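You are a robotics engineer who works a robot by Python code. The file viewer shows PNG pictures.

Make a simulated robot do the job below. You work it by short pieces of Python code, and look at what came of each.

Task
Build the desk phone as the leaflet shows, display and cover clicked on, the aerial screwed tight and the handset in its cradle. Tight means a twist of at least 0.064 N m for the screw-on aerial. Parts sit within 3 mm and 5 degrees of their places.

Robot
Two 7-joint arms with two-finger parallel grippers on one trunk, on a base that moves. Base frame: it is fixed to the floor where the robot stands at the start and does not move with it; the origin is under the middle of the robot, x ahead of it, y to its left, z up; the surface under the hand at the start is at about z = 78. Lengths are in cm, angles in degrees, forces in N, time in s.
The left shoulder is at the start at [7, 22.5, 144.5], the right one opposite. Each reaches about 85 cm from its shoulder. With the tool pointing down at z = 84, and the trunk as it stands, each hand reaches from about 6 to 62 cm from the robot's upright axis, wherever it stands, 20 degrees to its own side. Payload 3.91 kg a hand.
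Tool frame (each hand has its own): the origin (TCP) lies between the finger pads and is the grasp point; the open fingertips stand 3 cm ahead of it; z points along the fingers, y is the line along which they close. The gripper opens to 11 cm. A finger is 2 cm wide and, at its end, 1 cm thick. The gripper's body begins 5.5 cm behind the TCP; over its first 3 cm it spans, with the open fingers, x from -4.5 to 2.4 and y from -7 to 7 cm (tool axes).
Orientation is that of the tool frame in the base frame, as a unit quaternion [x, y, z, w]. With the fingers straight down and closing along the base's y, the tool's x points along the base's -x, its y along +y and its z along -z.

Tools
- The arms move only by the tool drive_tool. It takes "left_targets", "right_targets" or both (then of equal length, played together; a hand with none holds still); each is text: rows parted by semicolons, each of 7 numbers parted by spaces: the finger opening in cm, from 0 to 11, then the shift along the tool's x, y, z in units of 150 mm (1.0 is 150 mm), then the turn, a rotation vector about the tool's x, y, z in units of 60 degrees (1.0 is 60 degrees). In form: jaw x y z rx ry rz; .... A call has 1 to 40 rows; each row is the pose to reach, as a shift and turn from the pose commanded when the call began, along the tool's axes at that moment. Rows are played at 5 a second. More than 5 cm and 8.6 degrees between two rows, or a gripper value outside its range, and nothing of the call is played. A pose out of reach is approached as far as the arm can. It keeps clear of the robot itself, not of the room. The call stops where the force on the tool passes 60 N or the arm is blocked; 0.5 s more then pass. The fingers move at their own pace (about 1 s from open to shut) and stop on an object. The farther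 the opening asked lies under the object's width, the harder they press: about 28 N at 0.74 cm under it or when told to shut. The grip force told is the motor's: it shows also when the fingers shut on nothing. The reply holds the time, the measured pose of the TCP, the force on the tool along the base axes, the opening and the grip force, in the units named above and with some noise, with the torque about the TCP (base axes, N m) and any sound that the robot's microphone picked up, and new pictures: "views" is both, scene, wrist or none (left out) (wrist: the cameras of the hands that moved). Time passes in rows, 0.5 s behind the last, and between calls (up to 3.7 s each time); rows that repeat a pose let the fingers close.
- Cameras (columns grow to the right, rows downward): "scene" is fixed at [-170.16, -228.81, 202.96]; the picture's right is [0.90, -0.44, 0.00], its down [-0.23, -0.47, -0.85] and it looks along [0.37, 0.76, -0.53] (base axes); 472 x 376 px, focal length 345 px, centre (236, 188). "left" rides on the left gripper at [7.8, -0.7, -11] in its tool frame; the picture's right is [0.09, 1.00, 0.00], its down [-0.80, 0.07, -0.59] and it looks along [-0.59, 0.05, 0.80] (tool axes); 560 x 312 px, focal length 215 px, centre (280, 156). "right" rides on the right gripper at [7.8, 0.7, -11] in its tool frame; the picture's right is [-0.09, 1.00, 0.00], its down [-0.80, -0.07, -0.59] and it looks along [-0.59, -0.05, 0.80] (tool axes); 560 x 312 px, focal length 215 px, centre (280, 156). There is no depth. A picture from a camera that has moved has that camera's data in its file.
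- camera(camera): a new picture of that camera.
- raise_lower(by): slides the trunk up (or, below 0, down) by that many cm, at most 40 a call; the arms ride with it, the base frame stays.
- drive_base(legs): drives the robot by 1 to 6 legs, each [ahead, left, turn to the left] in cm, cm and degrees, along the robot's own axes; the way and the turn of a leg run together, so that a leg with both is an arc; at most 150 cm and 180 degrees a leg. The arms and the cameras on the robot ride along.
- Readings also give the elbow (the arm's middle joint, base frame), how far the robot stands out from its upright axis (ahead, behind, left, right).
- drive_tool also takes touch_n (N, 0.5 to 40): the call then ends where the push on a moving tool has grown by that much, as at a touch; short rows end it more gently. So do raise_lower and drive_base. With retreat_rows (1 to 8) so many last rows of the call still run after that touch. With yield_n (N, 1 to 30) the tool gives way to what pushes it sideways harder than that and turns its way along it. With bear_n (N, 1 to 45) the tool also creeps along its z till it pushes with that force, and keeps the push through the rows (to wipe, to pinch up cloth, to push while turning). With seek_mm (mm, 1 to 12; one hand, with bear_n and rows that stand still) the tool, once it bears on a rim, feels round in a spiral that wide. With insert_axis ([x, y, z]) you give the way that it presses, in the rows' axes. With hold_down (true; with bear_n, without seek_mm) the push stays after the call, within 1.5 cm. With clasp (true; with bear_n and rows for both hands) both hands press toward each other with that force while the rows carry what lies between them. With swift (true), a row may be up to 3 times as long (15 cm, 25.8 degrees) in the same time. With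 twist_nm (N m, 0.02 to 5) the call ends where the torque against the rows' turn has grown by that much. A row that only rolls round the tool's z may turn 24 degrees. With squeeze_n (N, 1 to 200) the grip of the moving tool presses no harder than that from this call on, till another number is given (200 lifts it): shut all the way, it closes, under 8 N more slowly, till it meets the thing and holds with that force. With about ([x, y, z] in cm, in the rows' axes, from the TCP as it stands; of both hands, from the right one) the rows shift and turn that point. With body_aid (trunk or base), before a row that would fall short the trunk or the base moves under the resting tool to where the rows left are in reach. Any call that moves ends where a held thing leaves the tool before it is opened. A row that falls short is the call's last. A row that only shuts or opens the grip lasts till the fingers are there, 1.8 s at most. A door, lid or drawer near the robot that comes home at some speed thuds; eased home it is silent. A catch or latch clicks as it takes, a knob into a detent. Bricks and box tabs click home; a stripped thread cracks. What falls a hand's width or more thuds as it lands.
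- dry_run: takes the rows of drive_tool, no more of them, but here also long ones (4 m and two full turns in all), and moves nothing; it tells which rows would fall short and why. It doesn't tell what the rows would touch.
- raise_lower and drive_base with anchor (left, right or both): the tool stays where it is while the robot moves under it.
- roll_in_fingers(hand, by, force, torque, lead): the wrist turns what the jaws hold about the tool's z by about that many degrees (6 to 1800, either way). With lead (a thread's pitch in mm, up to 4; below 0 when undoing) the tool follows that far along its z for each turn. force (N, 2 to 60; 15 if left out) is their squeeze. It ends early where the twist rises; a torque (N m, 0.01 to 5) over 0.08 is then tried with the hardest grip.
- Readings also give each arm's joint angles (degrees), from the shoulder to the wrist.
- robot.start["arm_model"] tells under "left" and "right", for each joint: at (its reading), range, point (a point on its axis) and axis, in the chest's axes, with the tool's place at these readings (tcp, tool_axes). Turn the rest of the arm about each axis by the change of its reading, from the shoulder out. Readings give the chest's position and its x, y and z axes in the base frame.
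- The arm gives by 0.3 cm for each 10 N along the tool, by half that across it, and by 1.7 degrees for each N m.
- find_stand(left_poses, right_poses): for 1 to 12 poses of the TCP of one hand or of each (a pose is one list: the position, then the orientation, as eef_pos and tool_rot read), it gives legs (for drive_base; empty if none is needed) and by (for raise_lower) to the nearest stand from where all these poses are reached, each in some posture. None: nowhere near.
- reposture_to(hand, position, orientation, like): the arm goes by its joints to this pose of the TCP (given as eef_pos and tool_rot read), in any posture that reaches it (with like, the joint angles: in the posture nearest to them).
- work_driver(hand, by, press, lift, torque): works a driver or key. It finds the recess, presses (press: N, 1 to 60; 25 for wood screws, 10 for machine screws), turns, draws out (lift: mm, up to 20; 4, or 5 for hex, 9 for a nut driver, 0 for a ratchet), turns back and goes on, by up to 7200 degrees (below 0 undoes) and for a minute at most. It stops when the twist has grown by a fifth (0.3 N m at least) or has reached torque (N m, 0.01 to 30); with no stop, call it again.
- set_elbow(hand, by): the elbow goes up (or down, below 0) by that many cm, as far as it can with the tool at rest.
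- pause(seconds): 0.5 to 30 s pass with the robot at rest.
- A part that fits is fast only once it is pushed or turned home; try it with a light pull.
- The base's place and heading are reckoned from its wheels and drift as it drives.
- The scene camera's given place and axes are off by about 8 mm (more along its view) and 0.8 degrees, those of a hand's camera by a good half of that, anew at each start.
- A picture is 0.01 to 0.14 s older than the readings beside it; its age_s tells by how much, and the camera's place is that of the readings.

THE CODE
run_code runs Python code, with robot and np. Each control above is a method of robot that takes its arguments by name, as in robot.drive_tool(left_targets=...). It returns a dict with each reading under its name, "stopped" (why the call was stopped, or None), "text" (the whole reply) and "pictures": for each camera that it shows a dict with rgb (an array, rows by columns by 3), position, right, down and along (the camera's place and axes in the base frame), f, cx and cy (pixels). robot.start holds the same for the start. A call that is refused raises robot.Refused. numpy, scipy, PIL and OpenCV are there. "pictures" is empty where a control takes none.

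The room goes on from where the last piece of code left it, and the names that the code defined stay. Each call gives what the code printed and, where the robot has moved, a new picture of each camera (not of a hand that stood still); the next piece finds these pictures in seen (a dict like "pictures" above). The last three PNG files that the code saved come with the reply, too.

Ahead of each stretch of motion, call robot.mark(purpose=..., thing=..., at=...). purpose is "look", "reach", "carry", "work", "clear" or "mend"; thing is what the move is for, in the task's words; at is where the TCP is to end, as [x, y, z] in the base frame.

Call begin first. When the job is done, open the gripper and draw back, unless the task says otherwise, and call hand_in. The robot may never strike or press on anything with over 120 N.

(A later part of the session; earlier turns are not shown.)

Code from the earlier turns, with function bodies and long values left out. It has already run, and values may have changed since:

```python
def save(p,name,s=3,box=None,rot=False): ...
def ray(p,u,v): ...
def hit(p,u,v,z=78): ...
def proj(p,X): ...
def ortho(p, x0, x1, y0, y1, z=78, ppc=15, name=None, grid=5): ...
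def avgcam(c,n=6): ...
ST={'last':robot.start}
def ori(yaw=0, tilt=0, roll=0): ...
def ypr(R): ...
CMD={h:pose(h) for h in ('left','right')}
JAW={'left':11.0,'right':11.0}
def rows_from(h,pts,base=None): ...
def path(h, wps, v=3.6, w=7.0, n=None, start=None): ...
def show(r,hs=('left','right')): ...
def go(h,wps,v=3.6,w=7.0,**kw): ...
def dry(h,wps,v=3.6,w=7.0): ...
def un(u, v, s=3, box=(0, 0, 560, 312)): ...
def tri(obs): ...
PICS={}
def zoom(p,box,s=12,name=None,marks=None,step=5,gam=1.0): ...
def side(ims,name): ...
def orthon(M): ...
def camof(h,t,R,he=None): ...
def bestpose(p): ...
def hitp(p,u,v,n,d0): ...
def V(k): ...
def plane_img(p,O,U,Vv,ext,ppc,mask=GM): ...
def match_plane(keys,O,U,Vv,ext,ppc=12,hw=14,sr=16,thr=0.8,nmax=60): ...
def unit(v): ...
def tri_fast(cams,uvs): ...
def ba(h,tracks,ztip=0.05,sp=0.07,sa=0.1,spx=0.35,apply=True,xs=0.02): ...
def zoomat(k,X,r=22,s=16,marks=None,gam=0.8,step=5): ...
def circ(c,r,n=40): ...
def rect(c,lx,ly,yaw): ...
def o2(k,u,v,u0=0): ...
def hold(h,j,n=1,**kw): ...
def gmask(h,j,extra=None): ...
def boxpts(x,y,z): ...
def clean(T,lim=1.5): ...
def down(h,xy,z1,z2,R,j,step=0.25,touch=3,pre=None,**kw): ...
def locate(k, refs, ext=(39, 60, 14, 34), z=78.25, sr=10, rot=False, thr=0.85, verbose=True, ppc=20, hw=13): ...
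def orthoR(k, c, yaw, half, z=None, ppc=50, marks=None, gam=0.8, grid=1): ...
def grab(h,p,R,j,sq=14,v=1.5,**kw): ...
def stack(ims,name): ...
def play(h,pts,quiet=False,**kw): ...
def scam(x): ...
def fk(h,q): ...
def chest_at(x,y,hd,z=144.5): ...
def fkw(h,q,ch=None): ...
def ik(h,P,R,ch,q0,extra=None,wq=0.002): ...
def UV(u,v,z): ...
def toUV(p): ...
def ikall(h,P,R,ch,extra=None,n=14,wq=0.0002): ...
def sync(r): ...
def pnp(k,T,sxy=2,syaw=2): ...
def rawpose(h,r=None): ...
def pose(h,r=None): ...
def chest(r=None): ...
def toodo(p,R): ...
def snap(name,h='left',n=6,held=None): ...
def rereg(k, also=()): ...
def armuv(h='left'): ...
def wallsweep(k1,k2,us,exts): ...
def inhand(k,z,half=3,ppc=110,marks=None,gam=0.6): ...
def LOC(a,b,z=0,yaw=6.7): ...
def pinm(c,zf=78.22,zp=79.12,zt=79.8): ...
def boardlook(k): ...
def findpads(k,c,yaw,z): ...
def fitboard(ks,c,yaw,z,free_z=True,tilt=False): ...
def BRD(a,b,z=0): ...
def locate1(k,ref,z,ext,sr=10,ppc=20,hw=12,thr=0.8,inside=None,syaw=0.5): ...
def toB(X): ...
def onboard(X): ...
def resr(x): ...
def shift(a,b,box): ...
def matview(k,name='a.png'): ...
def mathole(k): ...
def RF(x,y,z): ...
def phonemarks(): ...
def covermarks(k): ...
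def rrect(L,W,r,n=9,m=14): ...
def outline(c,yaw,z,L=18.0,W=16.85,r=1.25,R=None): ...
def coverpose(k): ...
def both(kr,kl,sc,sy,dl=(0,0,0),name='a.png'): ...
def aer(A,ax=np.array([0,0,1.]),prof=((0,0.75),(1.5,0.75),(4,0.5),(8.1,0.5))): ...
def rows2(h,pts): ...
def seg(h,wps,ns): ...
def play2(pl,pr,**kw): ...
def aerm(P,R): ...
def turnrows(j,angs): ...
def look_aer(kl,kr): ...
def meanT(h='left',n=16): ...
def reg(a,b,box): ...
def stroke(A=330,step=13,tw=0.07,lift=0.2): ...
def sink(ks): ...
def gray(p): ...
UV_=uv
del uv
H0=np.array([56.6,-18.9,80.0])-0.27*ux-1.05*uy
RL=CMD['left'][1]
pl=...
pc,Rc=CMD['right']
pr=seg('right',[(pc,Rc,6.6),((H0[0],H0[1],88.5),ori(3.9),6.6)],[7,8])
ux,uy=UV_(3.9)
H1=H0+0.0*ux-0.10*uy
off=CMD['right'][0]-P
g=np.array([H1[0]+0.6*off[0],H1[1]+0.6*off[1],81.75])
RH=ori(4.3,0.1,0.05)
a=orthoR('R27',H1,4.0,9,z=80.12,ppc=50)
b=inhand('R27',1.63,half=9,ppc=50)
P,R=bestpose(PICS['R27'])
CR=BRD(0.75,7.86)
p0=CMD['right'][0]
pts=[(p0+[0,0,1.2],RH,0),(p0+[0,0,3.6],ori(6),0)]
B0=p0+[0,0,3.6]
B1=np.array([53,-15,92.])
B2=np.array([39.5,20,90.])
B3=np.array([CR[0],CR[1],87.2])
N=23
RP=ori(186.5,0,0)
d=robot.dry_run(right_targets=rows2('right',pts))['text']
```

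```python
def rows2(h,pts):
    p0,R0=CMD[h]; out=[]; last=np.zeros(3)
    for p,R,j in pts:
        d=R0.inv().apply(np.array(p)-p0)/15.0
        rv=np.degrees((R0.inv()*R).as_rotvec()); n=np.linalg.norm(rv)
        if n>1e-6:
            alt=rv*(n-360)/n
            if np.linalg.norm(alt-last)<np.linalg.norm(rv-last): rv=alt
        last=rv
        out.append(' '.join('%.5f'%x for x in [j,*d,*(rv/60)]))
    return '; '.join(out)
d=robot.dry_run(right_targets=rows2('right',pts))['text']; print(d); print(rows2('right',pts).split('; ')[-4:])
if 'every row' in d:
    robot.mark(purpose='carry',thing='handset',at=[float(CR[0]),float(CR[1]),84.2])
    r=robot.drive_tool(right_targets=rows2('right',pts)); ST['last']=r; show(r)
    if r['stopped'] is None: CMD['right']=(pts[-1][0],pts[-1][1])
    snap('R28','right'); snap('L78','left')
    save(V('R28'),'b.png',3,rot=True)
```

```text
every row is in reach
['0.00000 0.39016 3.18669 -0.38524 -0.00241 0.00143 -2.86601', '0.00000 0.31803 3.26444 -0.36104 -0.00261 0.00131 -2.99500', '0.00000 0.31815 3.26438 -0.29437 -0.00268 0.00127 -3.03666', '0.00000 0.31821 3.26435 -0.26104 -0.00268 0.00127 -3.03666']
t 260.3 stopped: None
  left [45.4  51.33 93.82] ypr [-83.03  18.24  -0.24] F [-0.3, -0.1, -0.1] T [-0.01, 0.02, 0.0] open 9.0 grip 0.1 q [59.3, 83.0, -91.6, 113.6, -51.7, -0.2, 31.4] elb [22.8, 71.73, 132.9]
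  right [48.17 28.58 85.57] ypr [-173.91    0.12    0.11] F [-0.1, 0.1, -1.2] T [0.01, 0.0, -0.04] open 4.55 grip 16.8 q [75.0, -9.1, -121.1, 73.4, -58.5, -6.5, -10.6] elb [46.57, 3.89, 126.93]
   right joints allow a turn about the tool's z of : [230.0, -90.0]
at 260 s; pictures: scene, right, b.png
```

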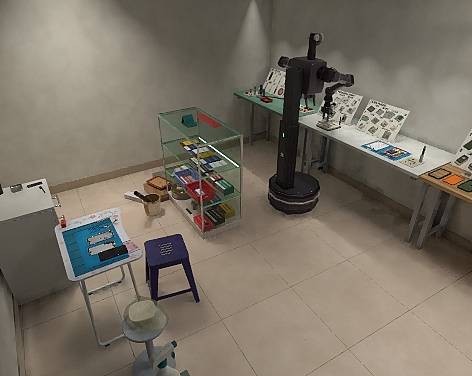

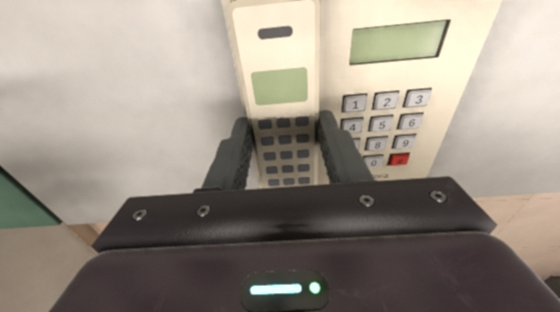

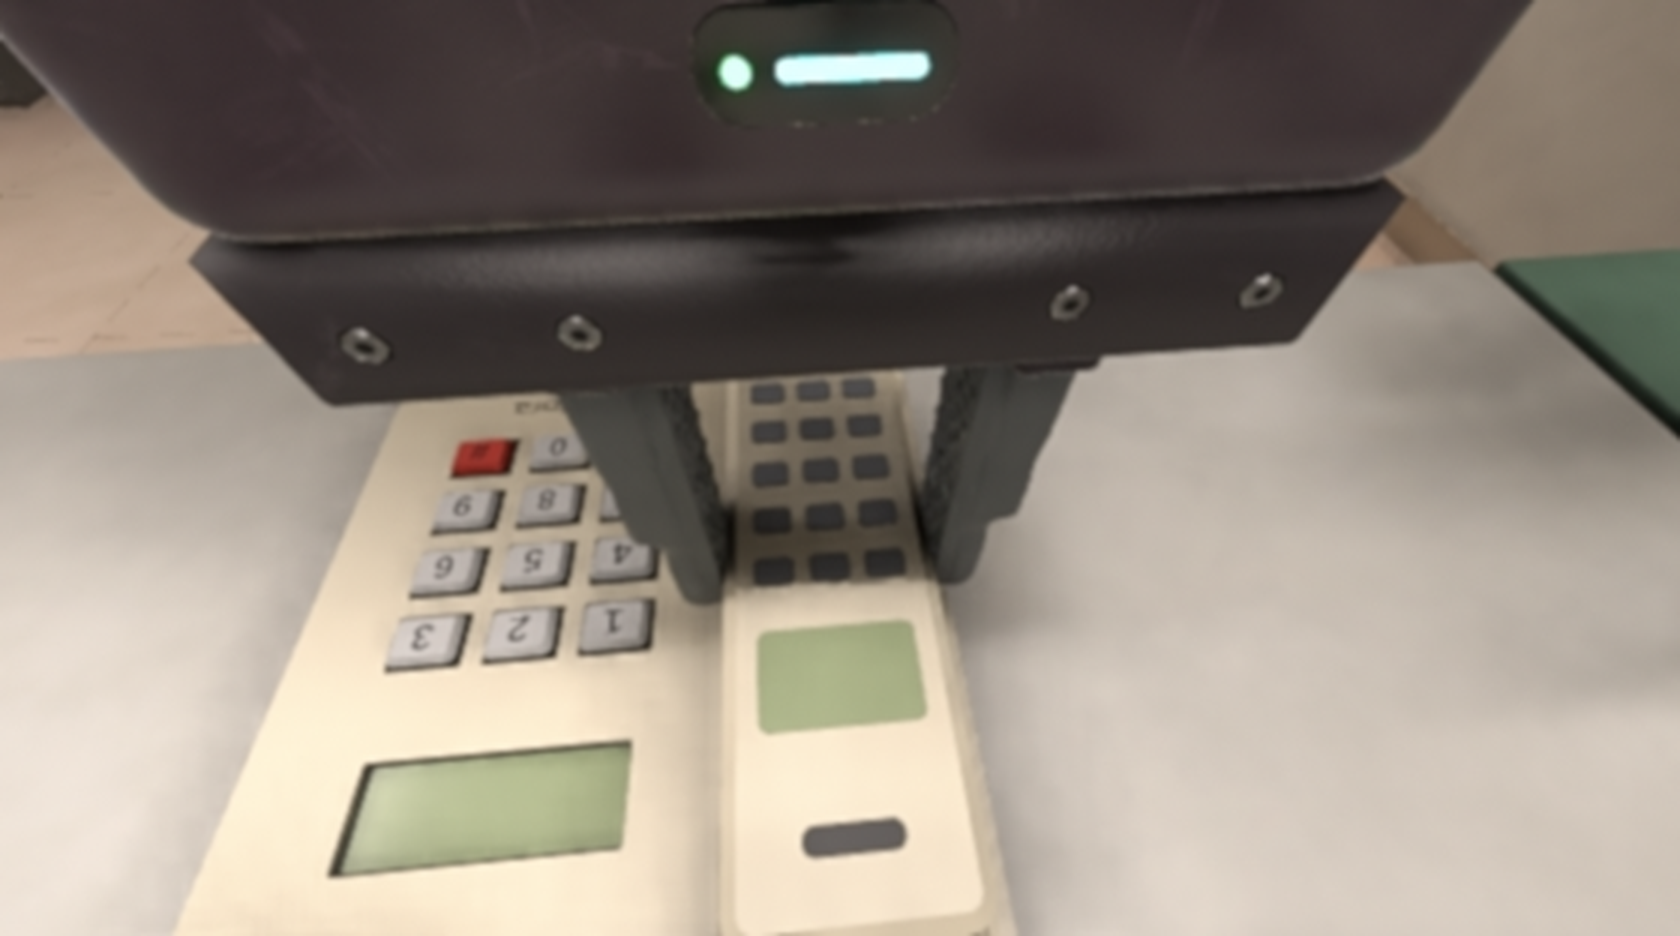

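```python
P,R=bestpose(PICS['R28']); print(P,ypr(R))
ux,uy=UV_(6.5)
c=orthoR('L75',CR-4.5*uy,6.5,9.5,z=80.36,ppc=50)
d=orthoR('R28',CR-4.5*uy,6.5,9.5,z=80.36,ppc=50)
side([c,d],'a.png')
def hsm(P,R):
    out=[]
    for z in (3.83,2.0):
        out.append(np.array([P+R.apply([x-0.04,y,z]) for x,y in ((7.45,2.275),(7.45,-2.275),(-7.45,-2.275),(-7.45,2.275),(7.45,2.275))]))
    return out
def crm(C,yaw):
    ux,uy=UV_(yaw); C=np.array([C[0],C[1],81.0])
    return [np.array([C+x*ux+y*uy for x,y in ((7.52,2.35),(7.52,-2.35),(-7.52,-2.35),(-7.52,2.35),(7.52,2.35))])]
a=zoom(V('L78'),(215,135,330,195),s=14,marks=hsm(P,R),step=200).rotate(180)
b=zoom(V('L77'),(215,135,330,195),s=14,marks=crm(CR,6.5),step=200).rotate(180)
stack([a,b],'b.png')
```

```text
[48.17 28.54 85.67] [-173.86    0.11    0.13]
Traceback (most recent call last):
  File "code120", line 14, in <module>
    a=zoom(V('L78'),(215,135,330,195),s=14,marks=hsm(P,R),step=200).rotate(180)
      ~~~~^^^^^^^^^^^^^^^^^^^^^^^^^^^^^^^^^^^^^^^^^^^^^^^^^^^^^^^^^
  File "code8", line 13, in zoom
    m=np.atleast_2d(m); q=[((a-box[0])*s,(b-box[1])*s) for a,b in m]
                                                           ^^^
ValueError: too many values to unpack (expected 2)
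at 260 s; pictures: a.png
```

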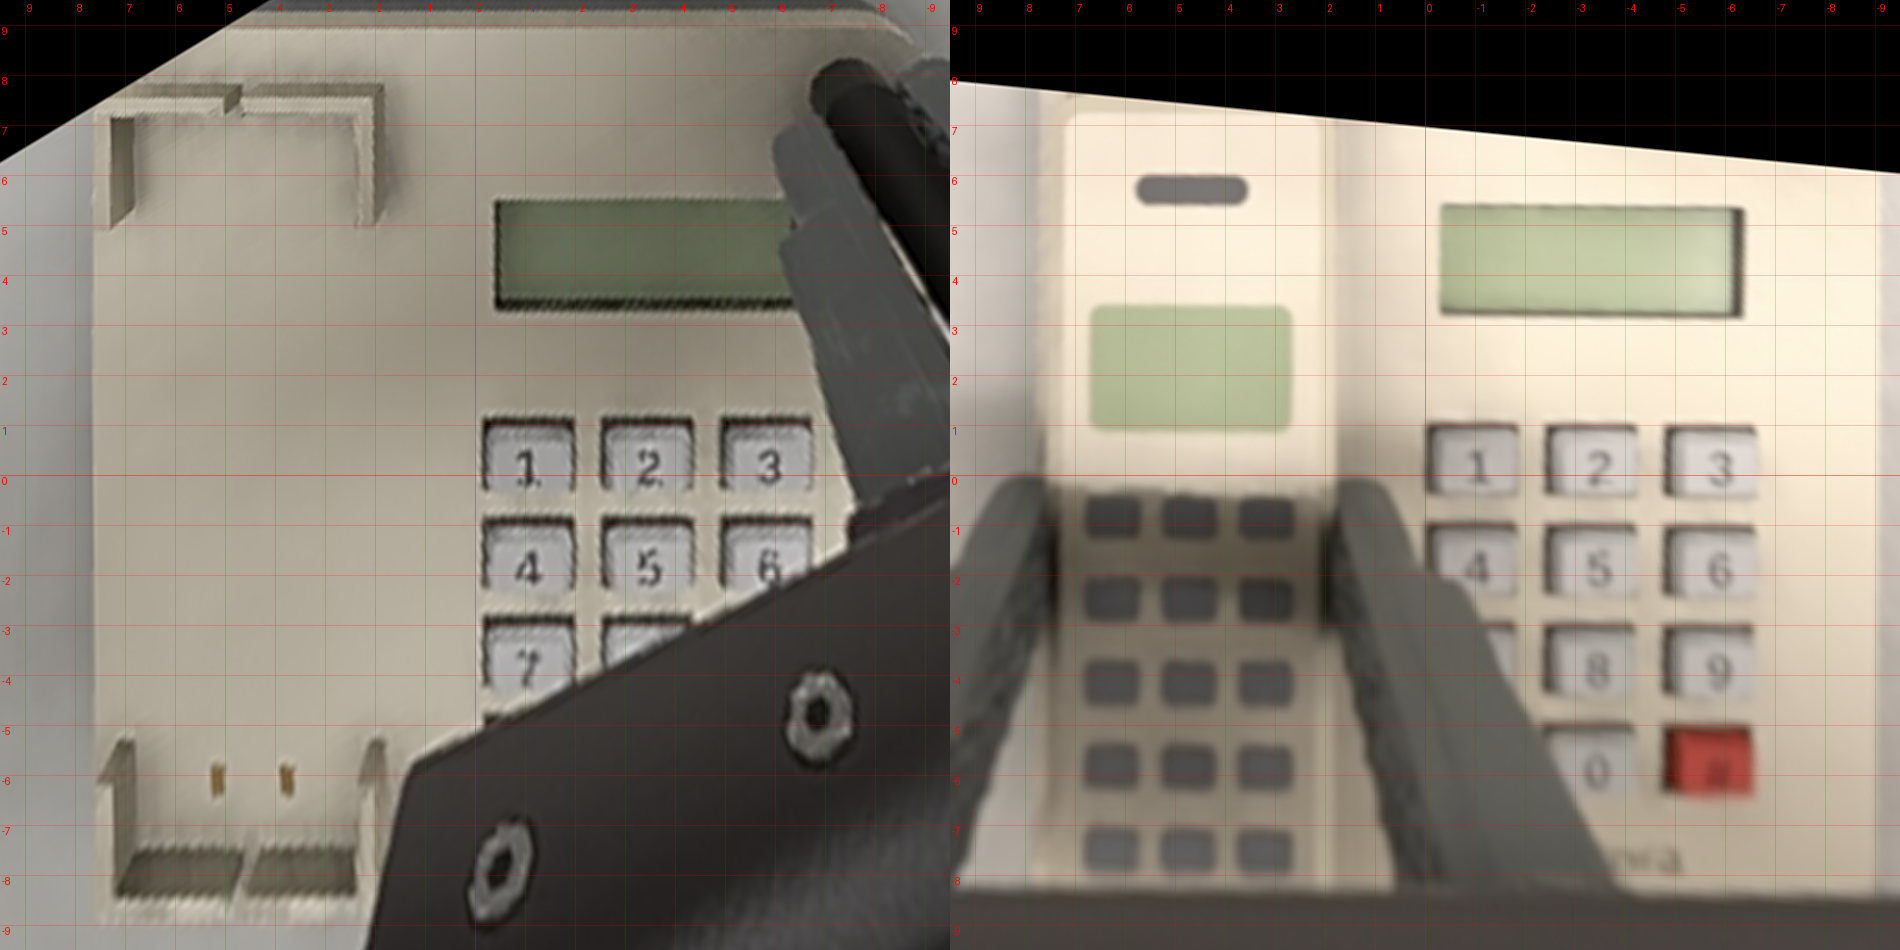

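```python
pj=lambda k,ms:[np.array([proj(V(k),X)[:2] for X in m]) for m in ms]
a=zoom(V('L78'),(215,135,330,195),s=14,marks=pj('L78',hsm(P,R)),step=200).rotate(180)
b=zoom(V('L78'),(215,135,330,195),s=14,marks=pj('L78',crm(CR,6.5)),step=200).rotate(180)
stack([a,b],'b.png')
```

```text
at 260 s; pictures: b.png
```

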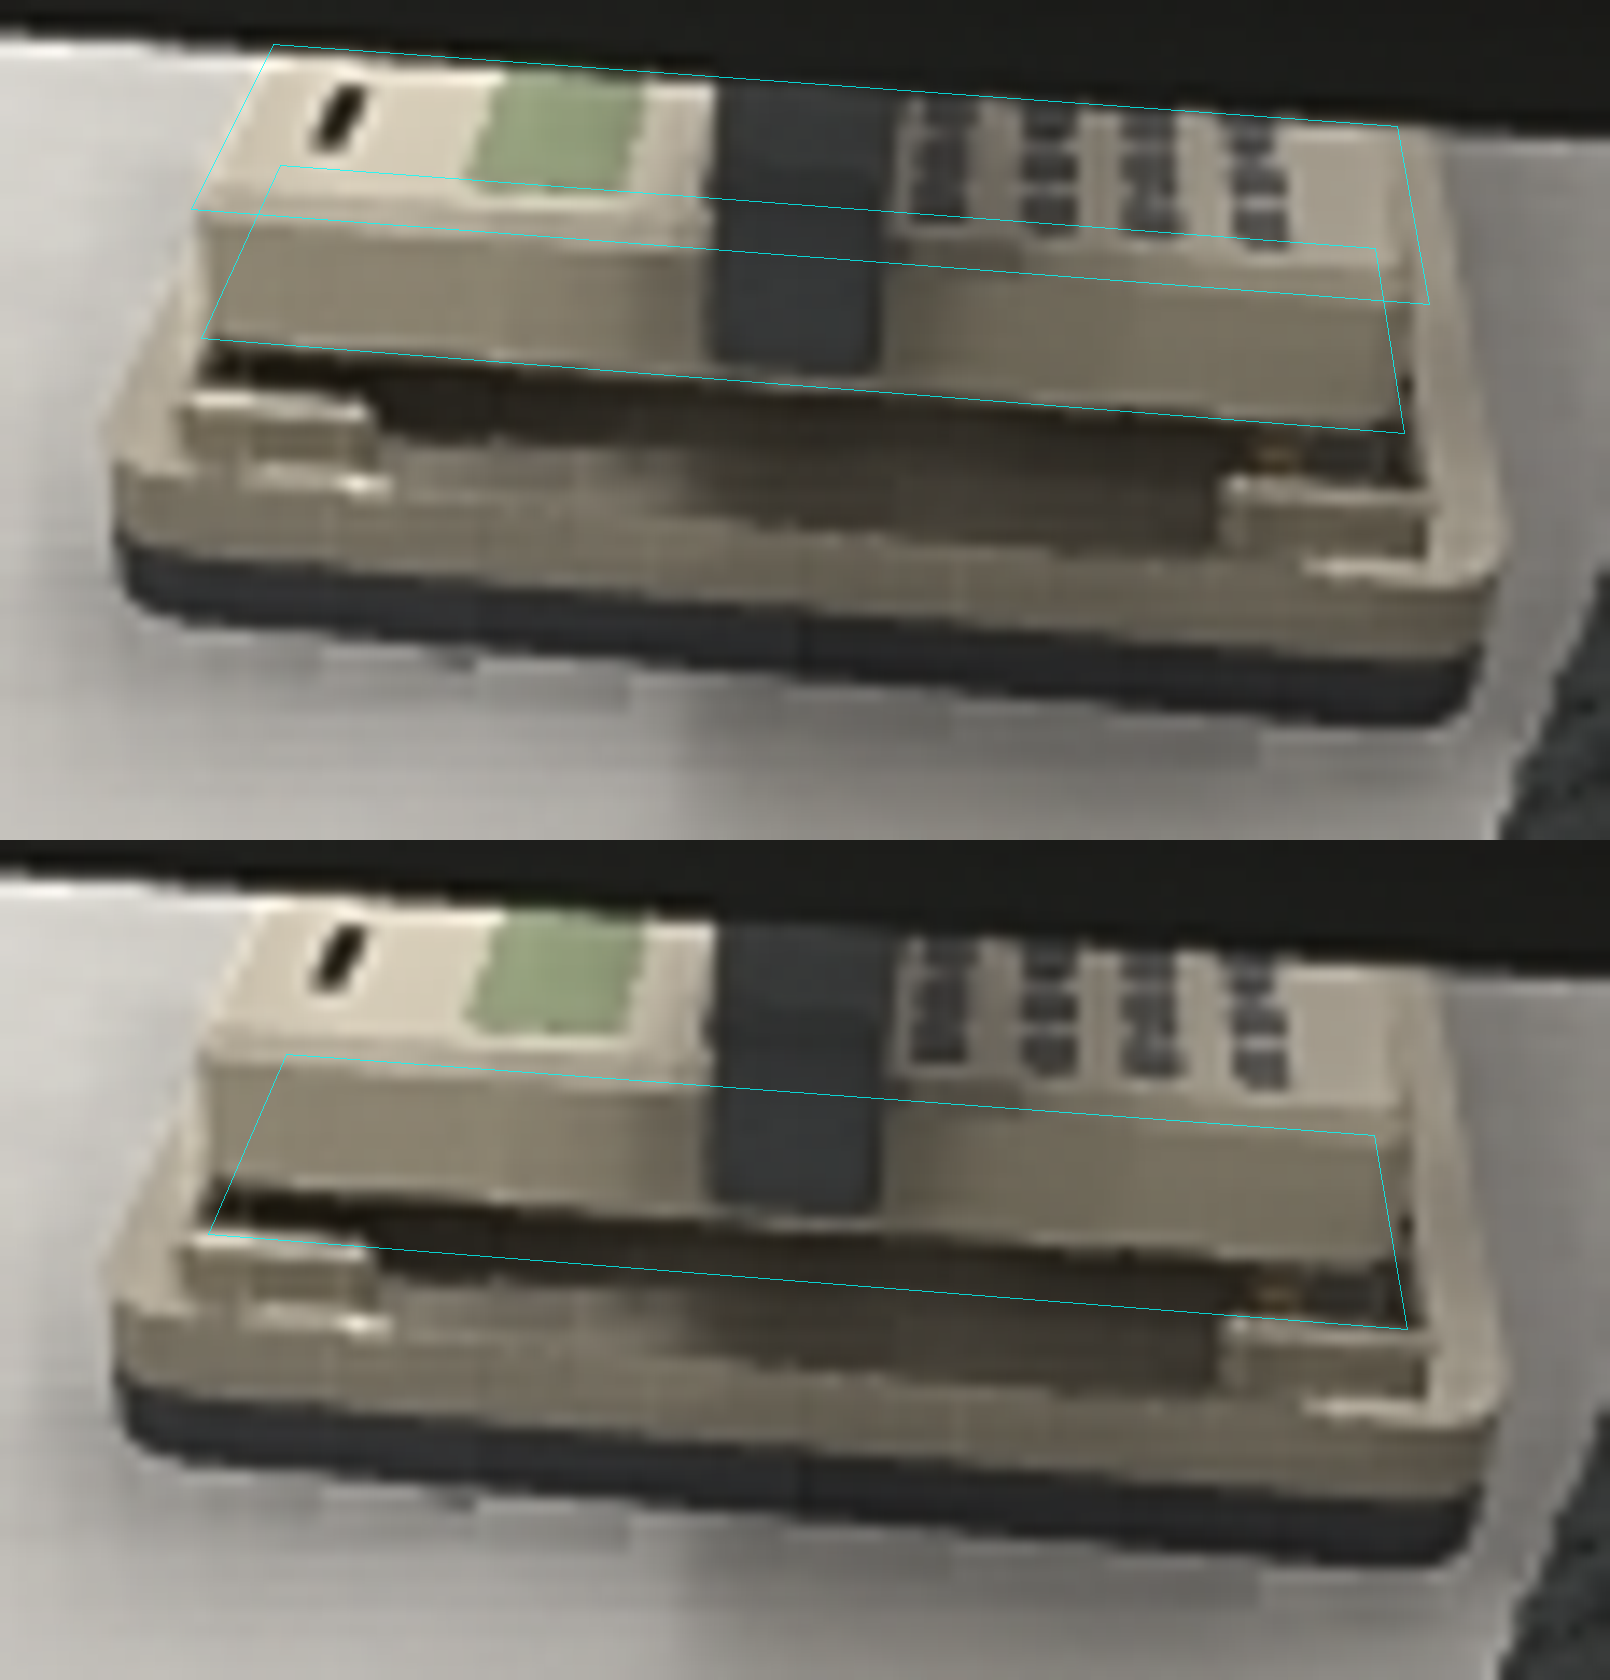

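```python
t=CMD['right'][0]-0.17*ux-0.03*uy
r=down('right',t[:2],85.4,83.9,RP,0,step=0.15,touch=3)
snap('R29','right'); snap('L79','left')
P,R=bestpose(PICS['R29']); print(P,ypr(R))
a=zoom(V('L79'),(215,135,330,195),s=14,marks=pj('L79',hsm(P,R)),step=200).rotate(180)
stack([a],'b.png')
d=orthoR('R29',CR-4.5*uy,6.5,9.5,z=80.36,ppc=50); side([d],'a.png')
```

```text
t 262.6 stopped: stopped in row 9 (right hand): the force on the tool changed by as much as was asked; the commanded pose now lies on the row's line, as far along as the tool got
  right [48.02 28.34 84.61] ypr [-173.91    0.12    0.11] F [-0.6, 0.6, -1.7] T [0.0, -0.01, -0.05] open 4.55 grip 16.7 q [71.8, -8.2, -119.0, 71.8, -59.7, -9.3, -13.3] elb [46.1, 3.41, 125.92]
   right joints allow a turn about the tool's z of : [240.0, -100.0]
   stopped in row 9 (right hand) : the force on the tool changed by as much as was asked; the commanded pose now lies on the row's line, as far along as the tool got
  cmd [47.88 28.37 84.61] [-173.5   -0.     0. ] rows 11
[47.99 28.32 84.66] [-173.8     0.09    0.13]
at 263 s; pictures: scene, right, b.png, a.png
```

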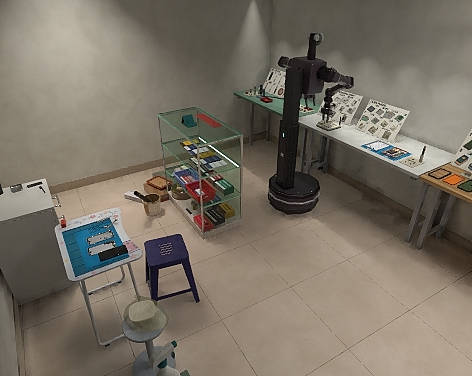

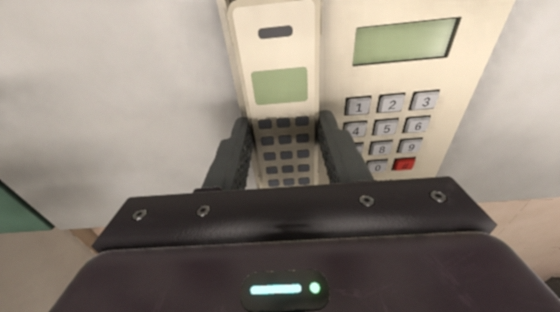

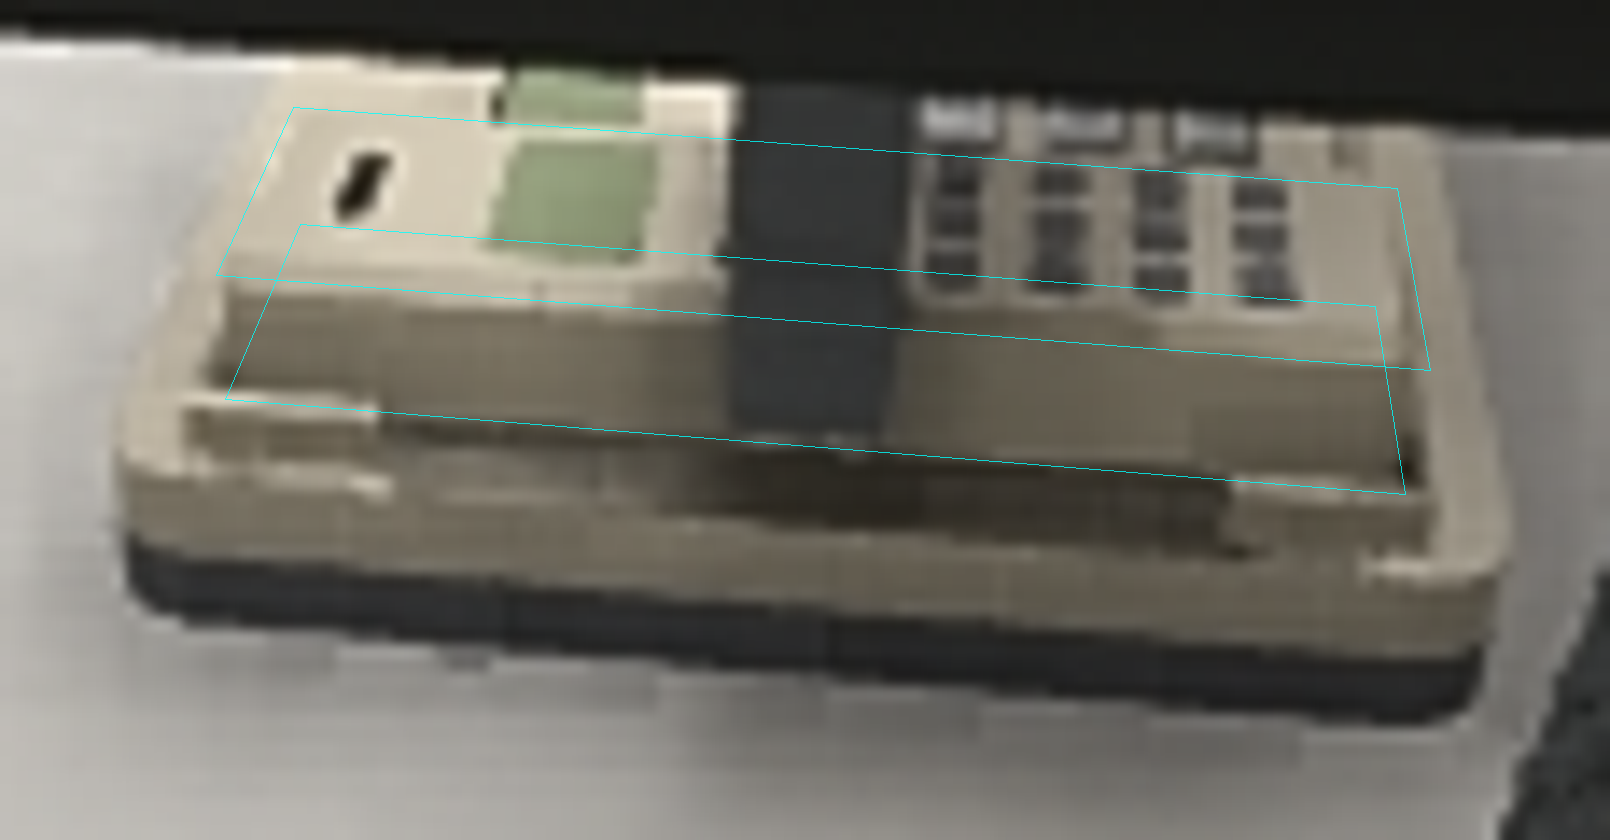

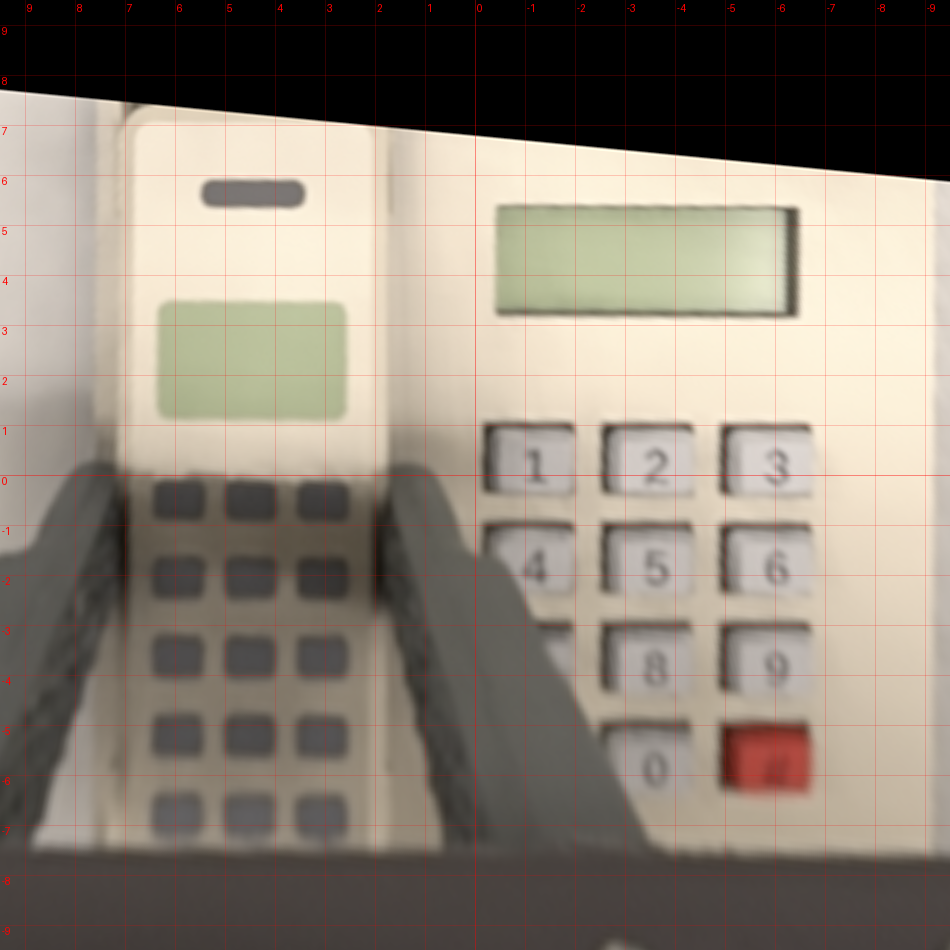

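```python
t=CMD['right'][0].copy()
r=play('right',[(np.array([t[0],t[1],z]),RP,0) for z in (84.5,84.4,84.3)])
snap('R30','right'); snap('L80','left')
P,R=bestpose(PICS['R30']); print(P,ypr(R))
a=zoom(V('L80'),(215,135,330,195),s=14,marks=pj('L80',hsm(P,R)),step=200).rotate(180)
stack([a],'b.png')
d=orthoR('R30',CR-4.5*uy,6.5,9.5,z=80.36,ppc=50); e=inhand('R30',1.63,half=9.5,ppc=50); side([d,e],'a.png')
```

```text
t 263.4 stopped: None
  right [47.94 28.37 84.35] ypr [-173.91    0.12    0.11] F [1.0, 1.1, -1.0] T [0.01, -0.02, 0.01] open 4.55 grip 16.4 q [71.5, -8.4, -119.2, 71.2, -59.5, -9.3, -13.6] elb [45.77, 3.57, 125.66]
   right joints allow a turn about the tool's z of : [320.0, -100.0]
  cmd [47.88 28.37 84.3 ] [-173.5   -0.     0. ] rows 3
[48.02 28.37 84.39] [-173.82    0.13    0.09]
at 263 s; pictures: scene, right, b.png, a.png
```

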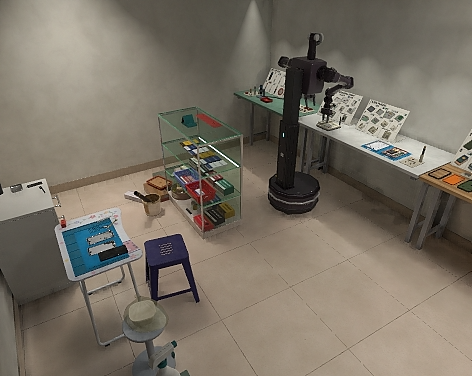

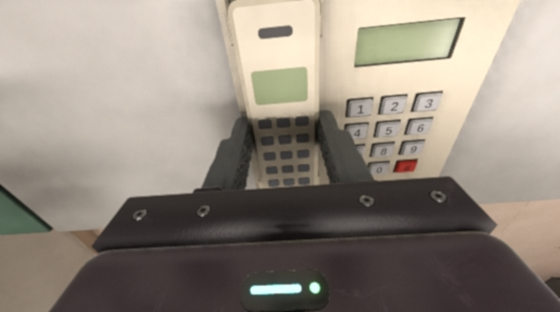

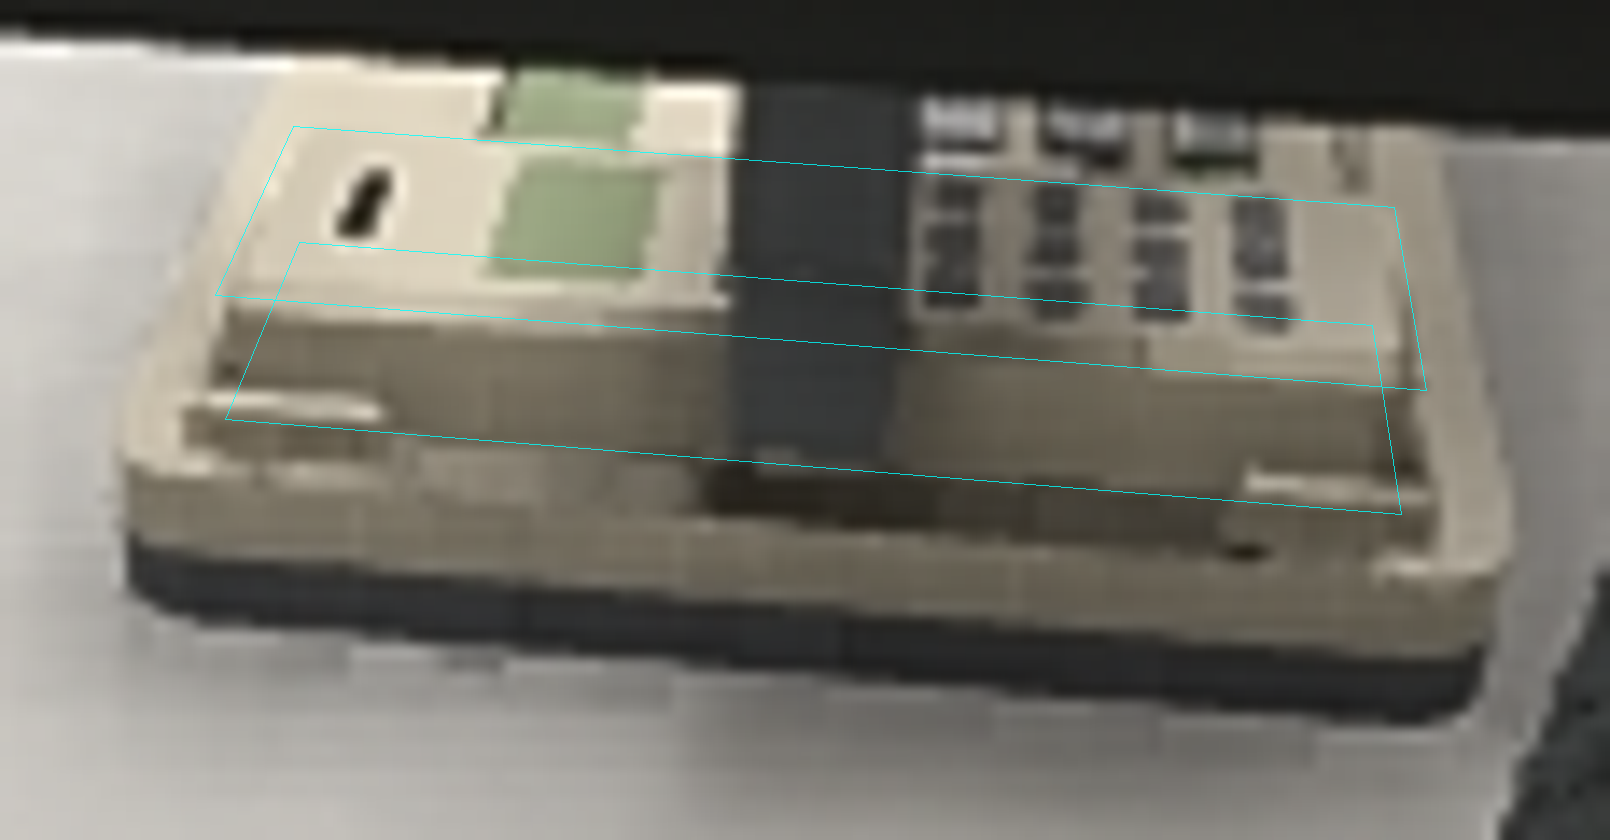

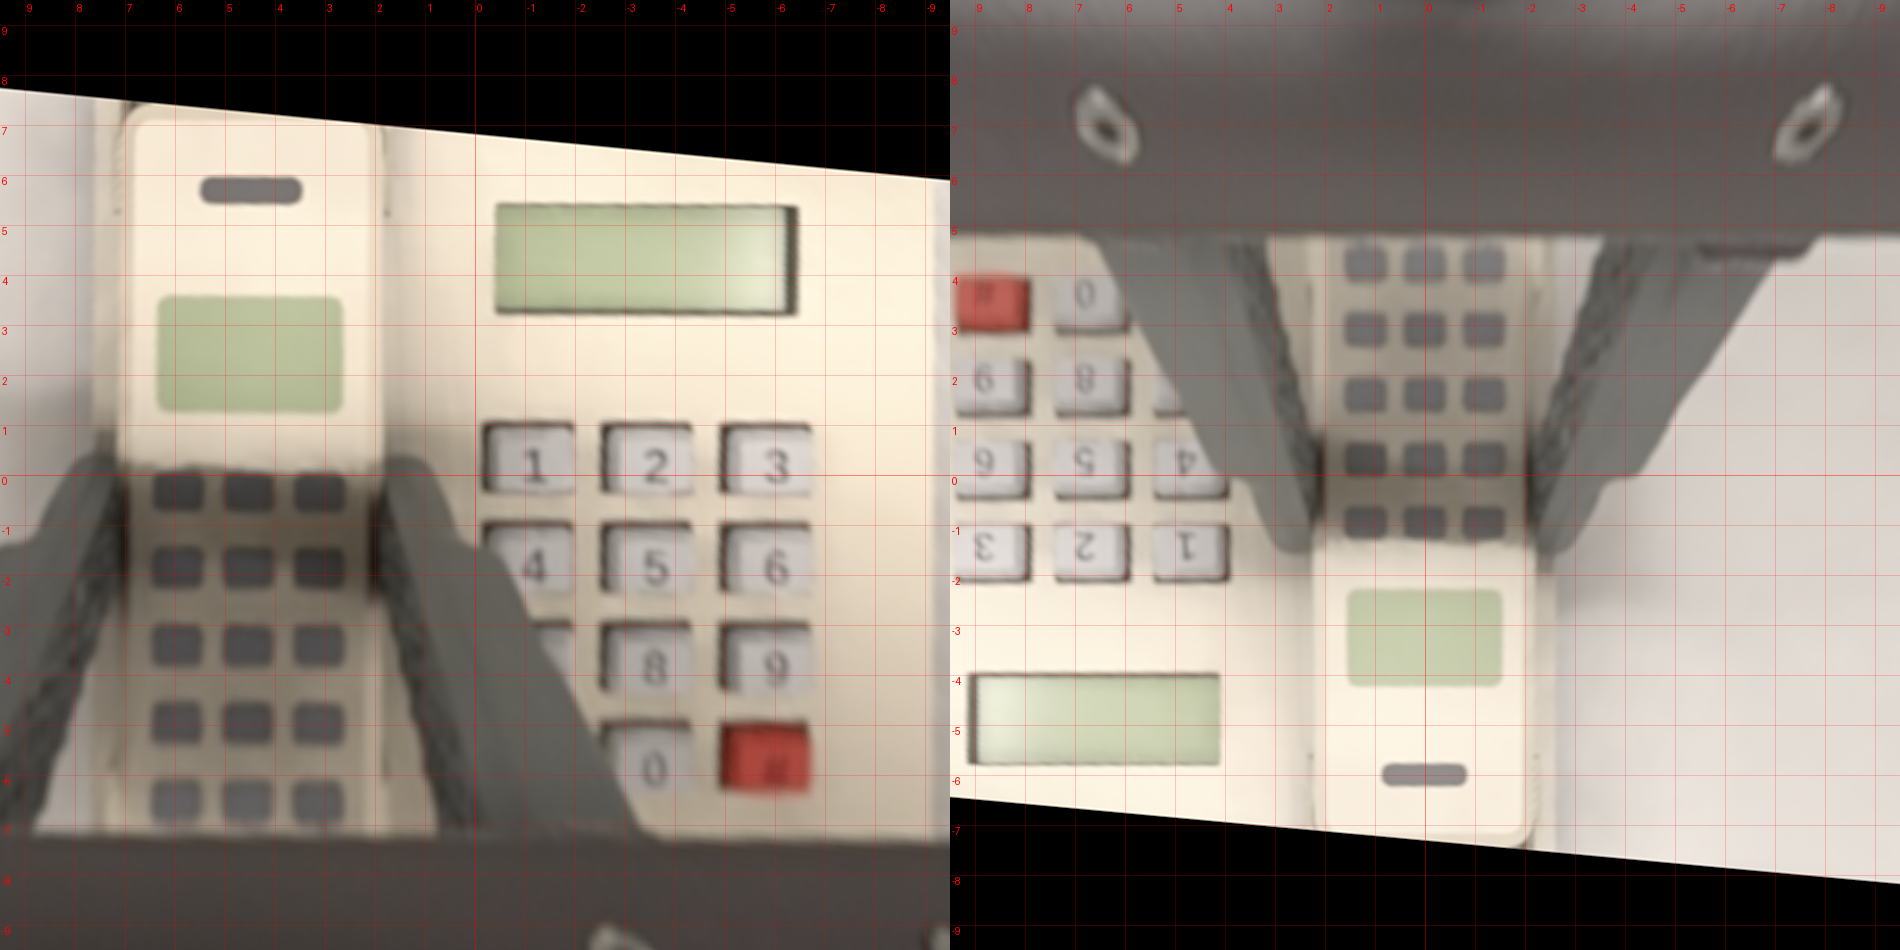

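```python
r=play('right',[(np.array([t[0],t[1],z]),RP,0) for z in (84.2,84.1,84.0)])
snap('R31','right'); snap('L81','left')
P,R=bestpose(PICS['R31']); print(P,ypr(R))
a=zoom(V('L81'),(215,135,330,195),s=14,step=200).rotate(180)
stack([a],'b.png')
```

```text
t 264.2 stopped: None
  right [47.97 28.48 84.26] ypr [-173.79   -0.23    0.01] F [0.3, -0.3, 3.9] T [0.09, -0.24, -0.02] open 4.55 grip 16.6 q [71.3, -8.4, -119.4, 71.2, -59.0, -9.9, -13.6] elb [45.85, 3.74, 125.35]
   right joints allow a turn about the tool's z of : [320.0, -100.0]
  cmd [47.88 28.37 84.  ] [-173.5   -0.     0. ] rows 3
[47.98 28.44 84.33] [-173.75   -0.32    0.01]
at 264 s; pictures: scene, b.png
```

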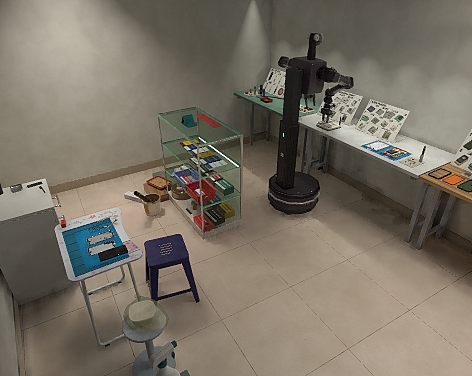

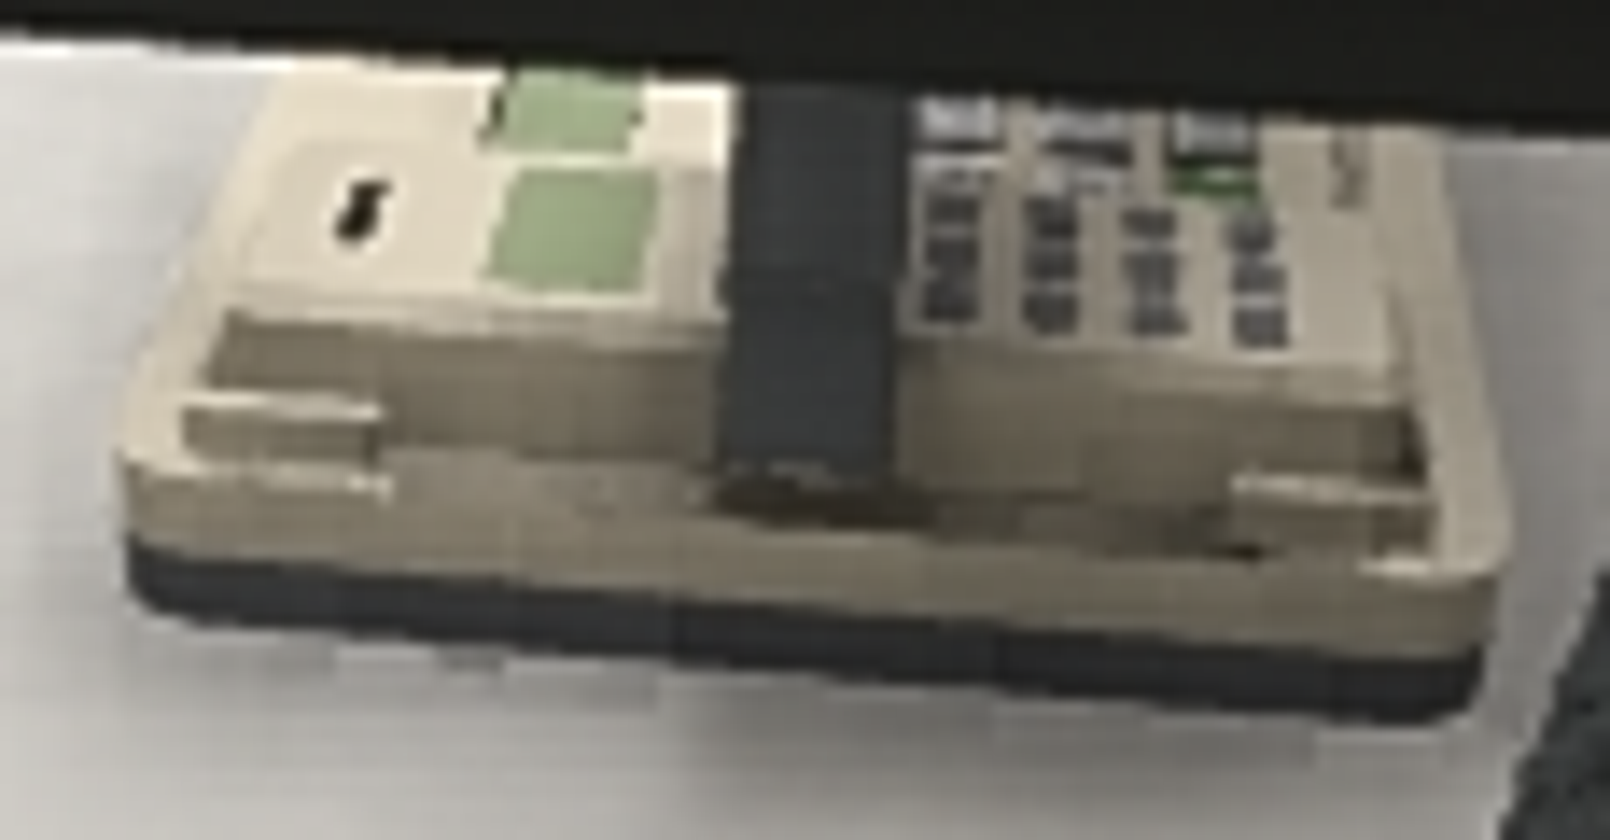

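```python
robot.mark(purpose='clear',thing='handset',at=[float(t[0]),float(t[1]),99.0])
r=play('right',[(np.array([t[0],t[1],84.15]),RP,0),(np.array([t[0],t[1],84.15]),RP,6.4)]+[(np.array([t[0],t[1],z]),RP,j) for z,j in ((85.2,6.4),(87.5,6.4),(90.5,9),(94,11),(97.3,11),(99,11))])
snap('R32','right'); snap('L82','left')
save(V('R32'),'a.png',3)
a=zoom(V('L82'),(215,135,330,195),s=14,step=200).rotate(180)
stack([a],'b.png')
d=orthoR('R32',CR-5.3*uy,6.5,10,z=80.4,ppc=45); e=orthoR('R32',CR,6.5,10,z=82.52,ppc=45); side([d,e],'c.png')
```

```text
t 266.8 stopped: None
  right [48.1  28.51 98.96] ypr [-173.91    0.22   -0.24] F [0.9, 0.0, 1.1] T [0.02, -0.02, 0.05] open 10.98 grip 0.0 q [88.8, -2.8, -108.4, 91.1, -71.4, -1.5, -1.6] elb [48.26, 0.72, 134.52]
   right joints allow a turn about the tool's z of : [180.0, -190.0]
  cmd [47.88 28.37 99.  ] [-173.5   -0.     0. ] rows 8
at 267 s; pictures: scene, right, a.png, b.png, c.png
```

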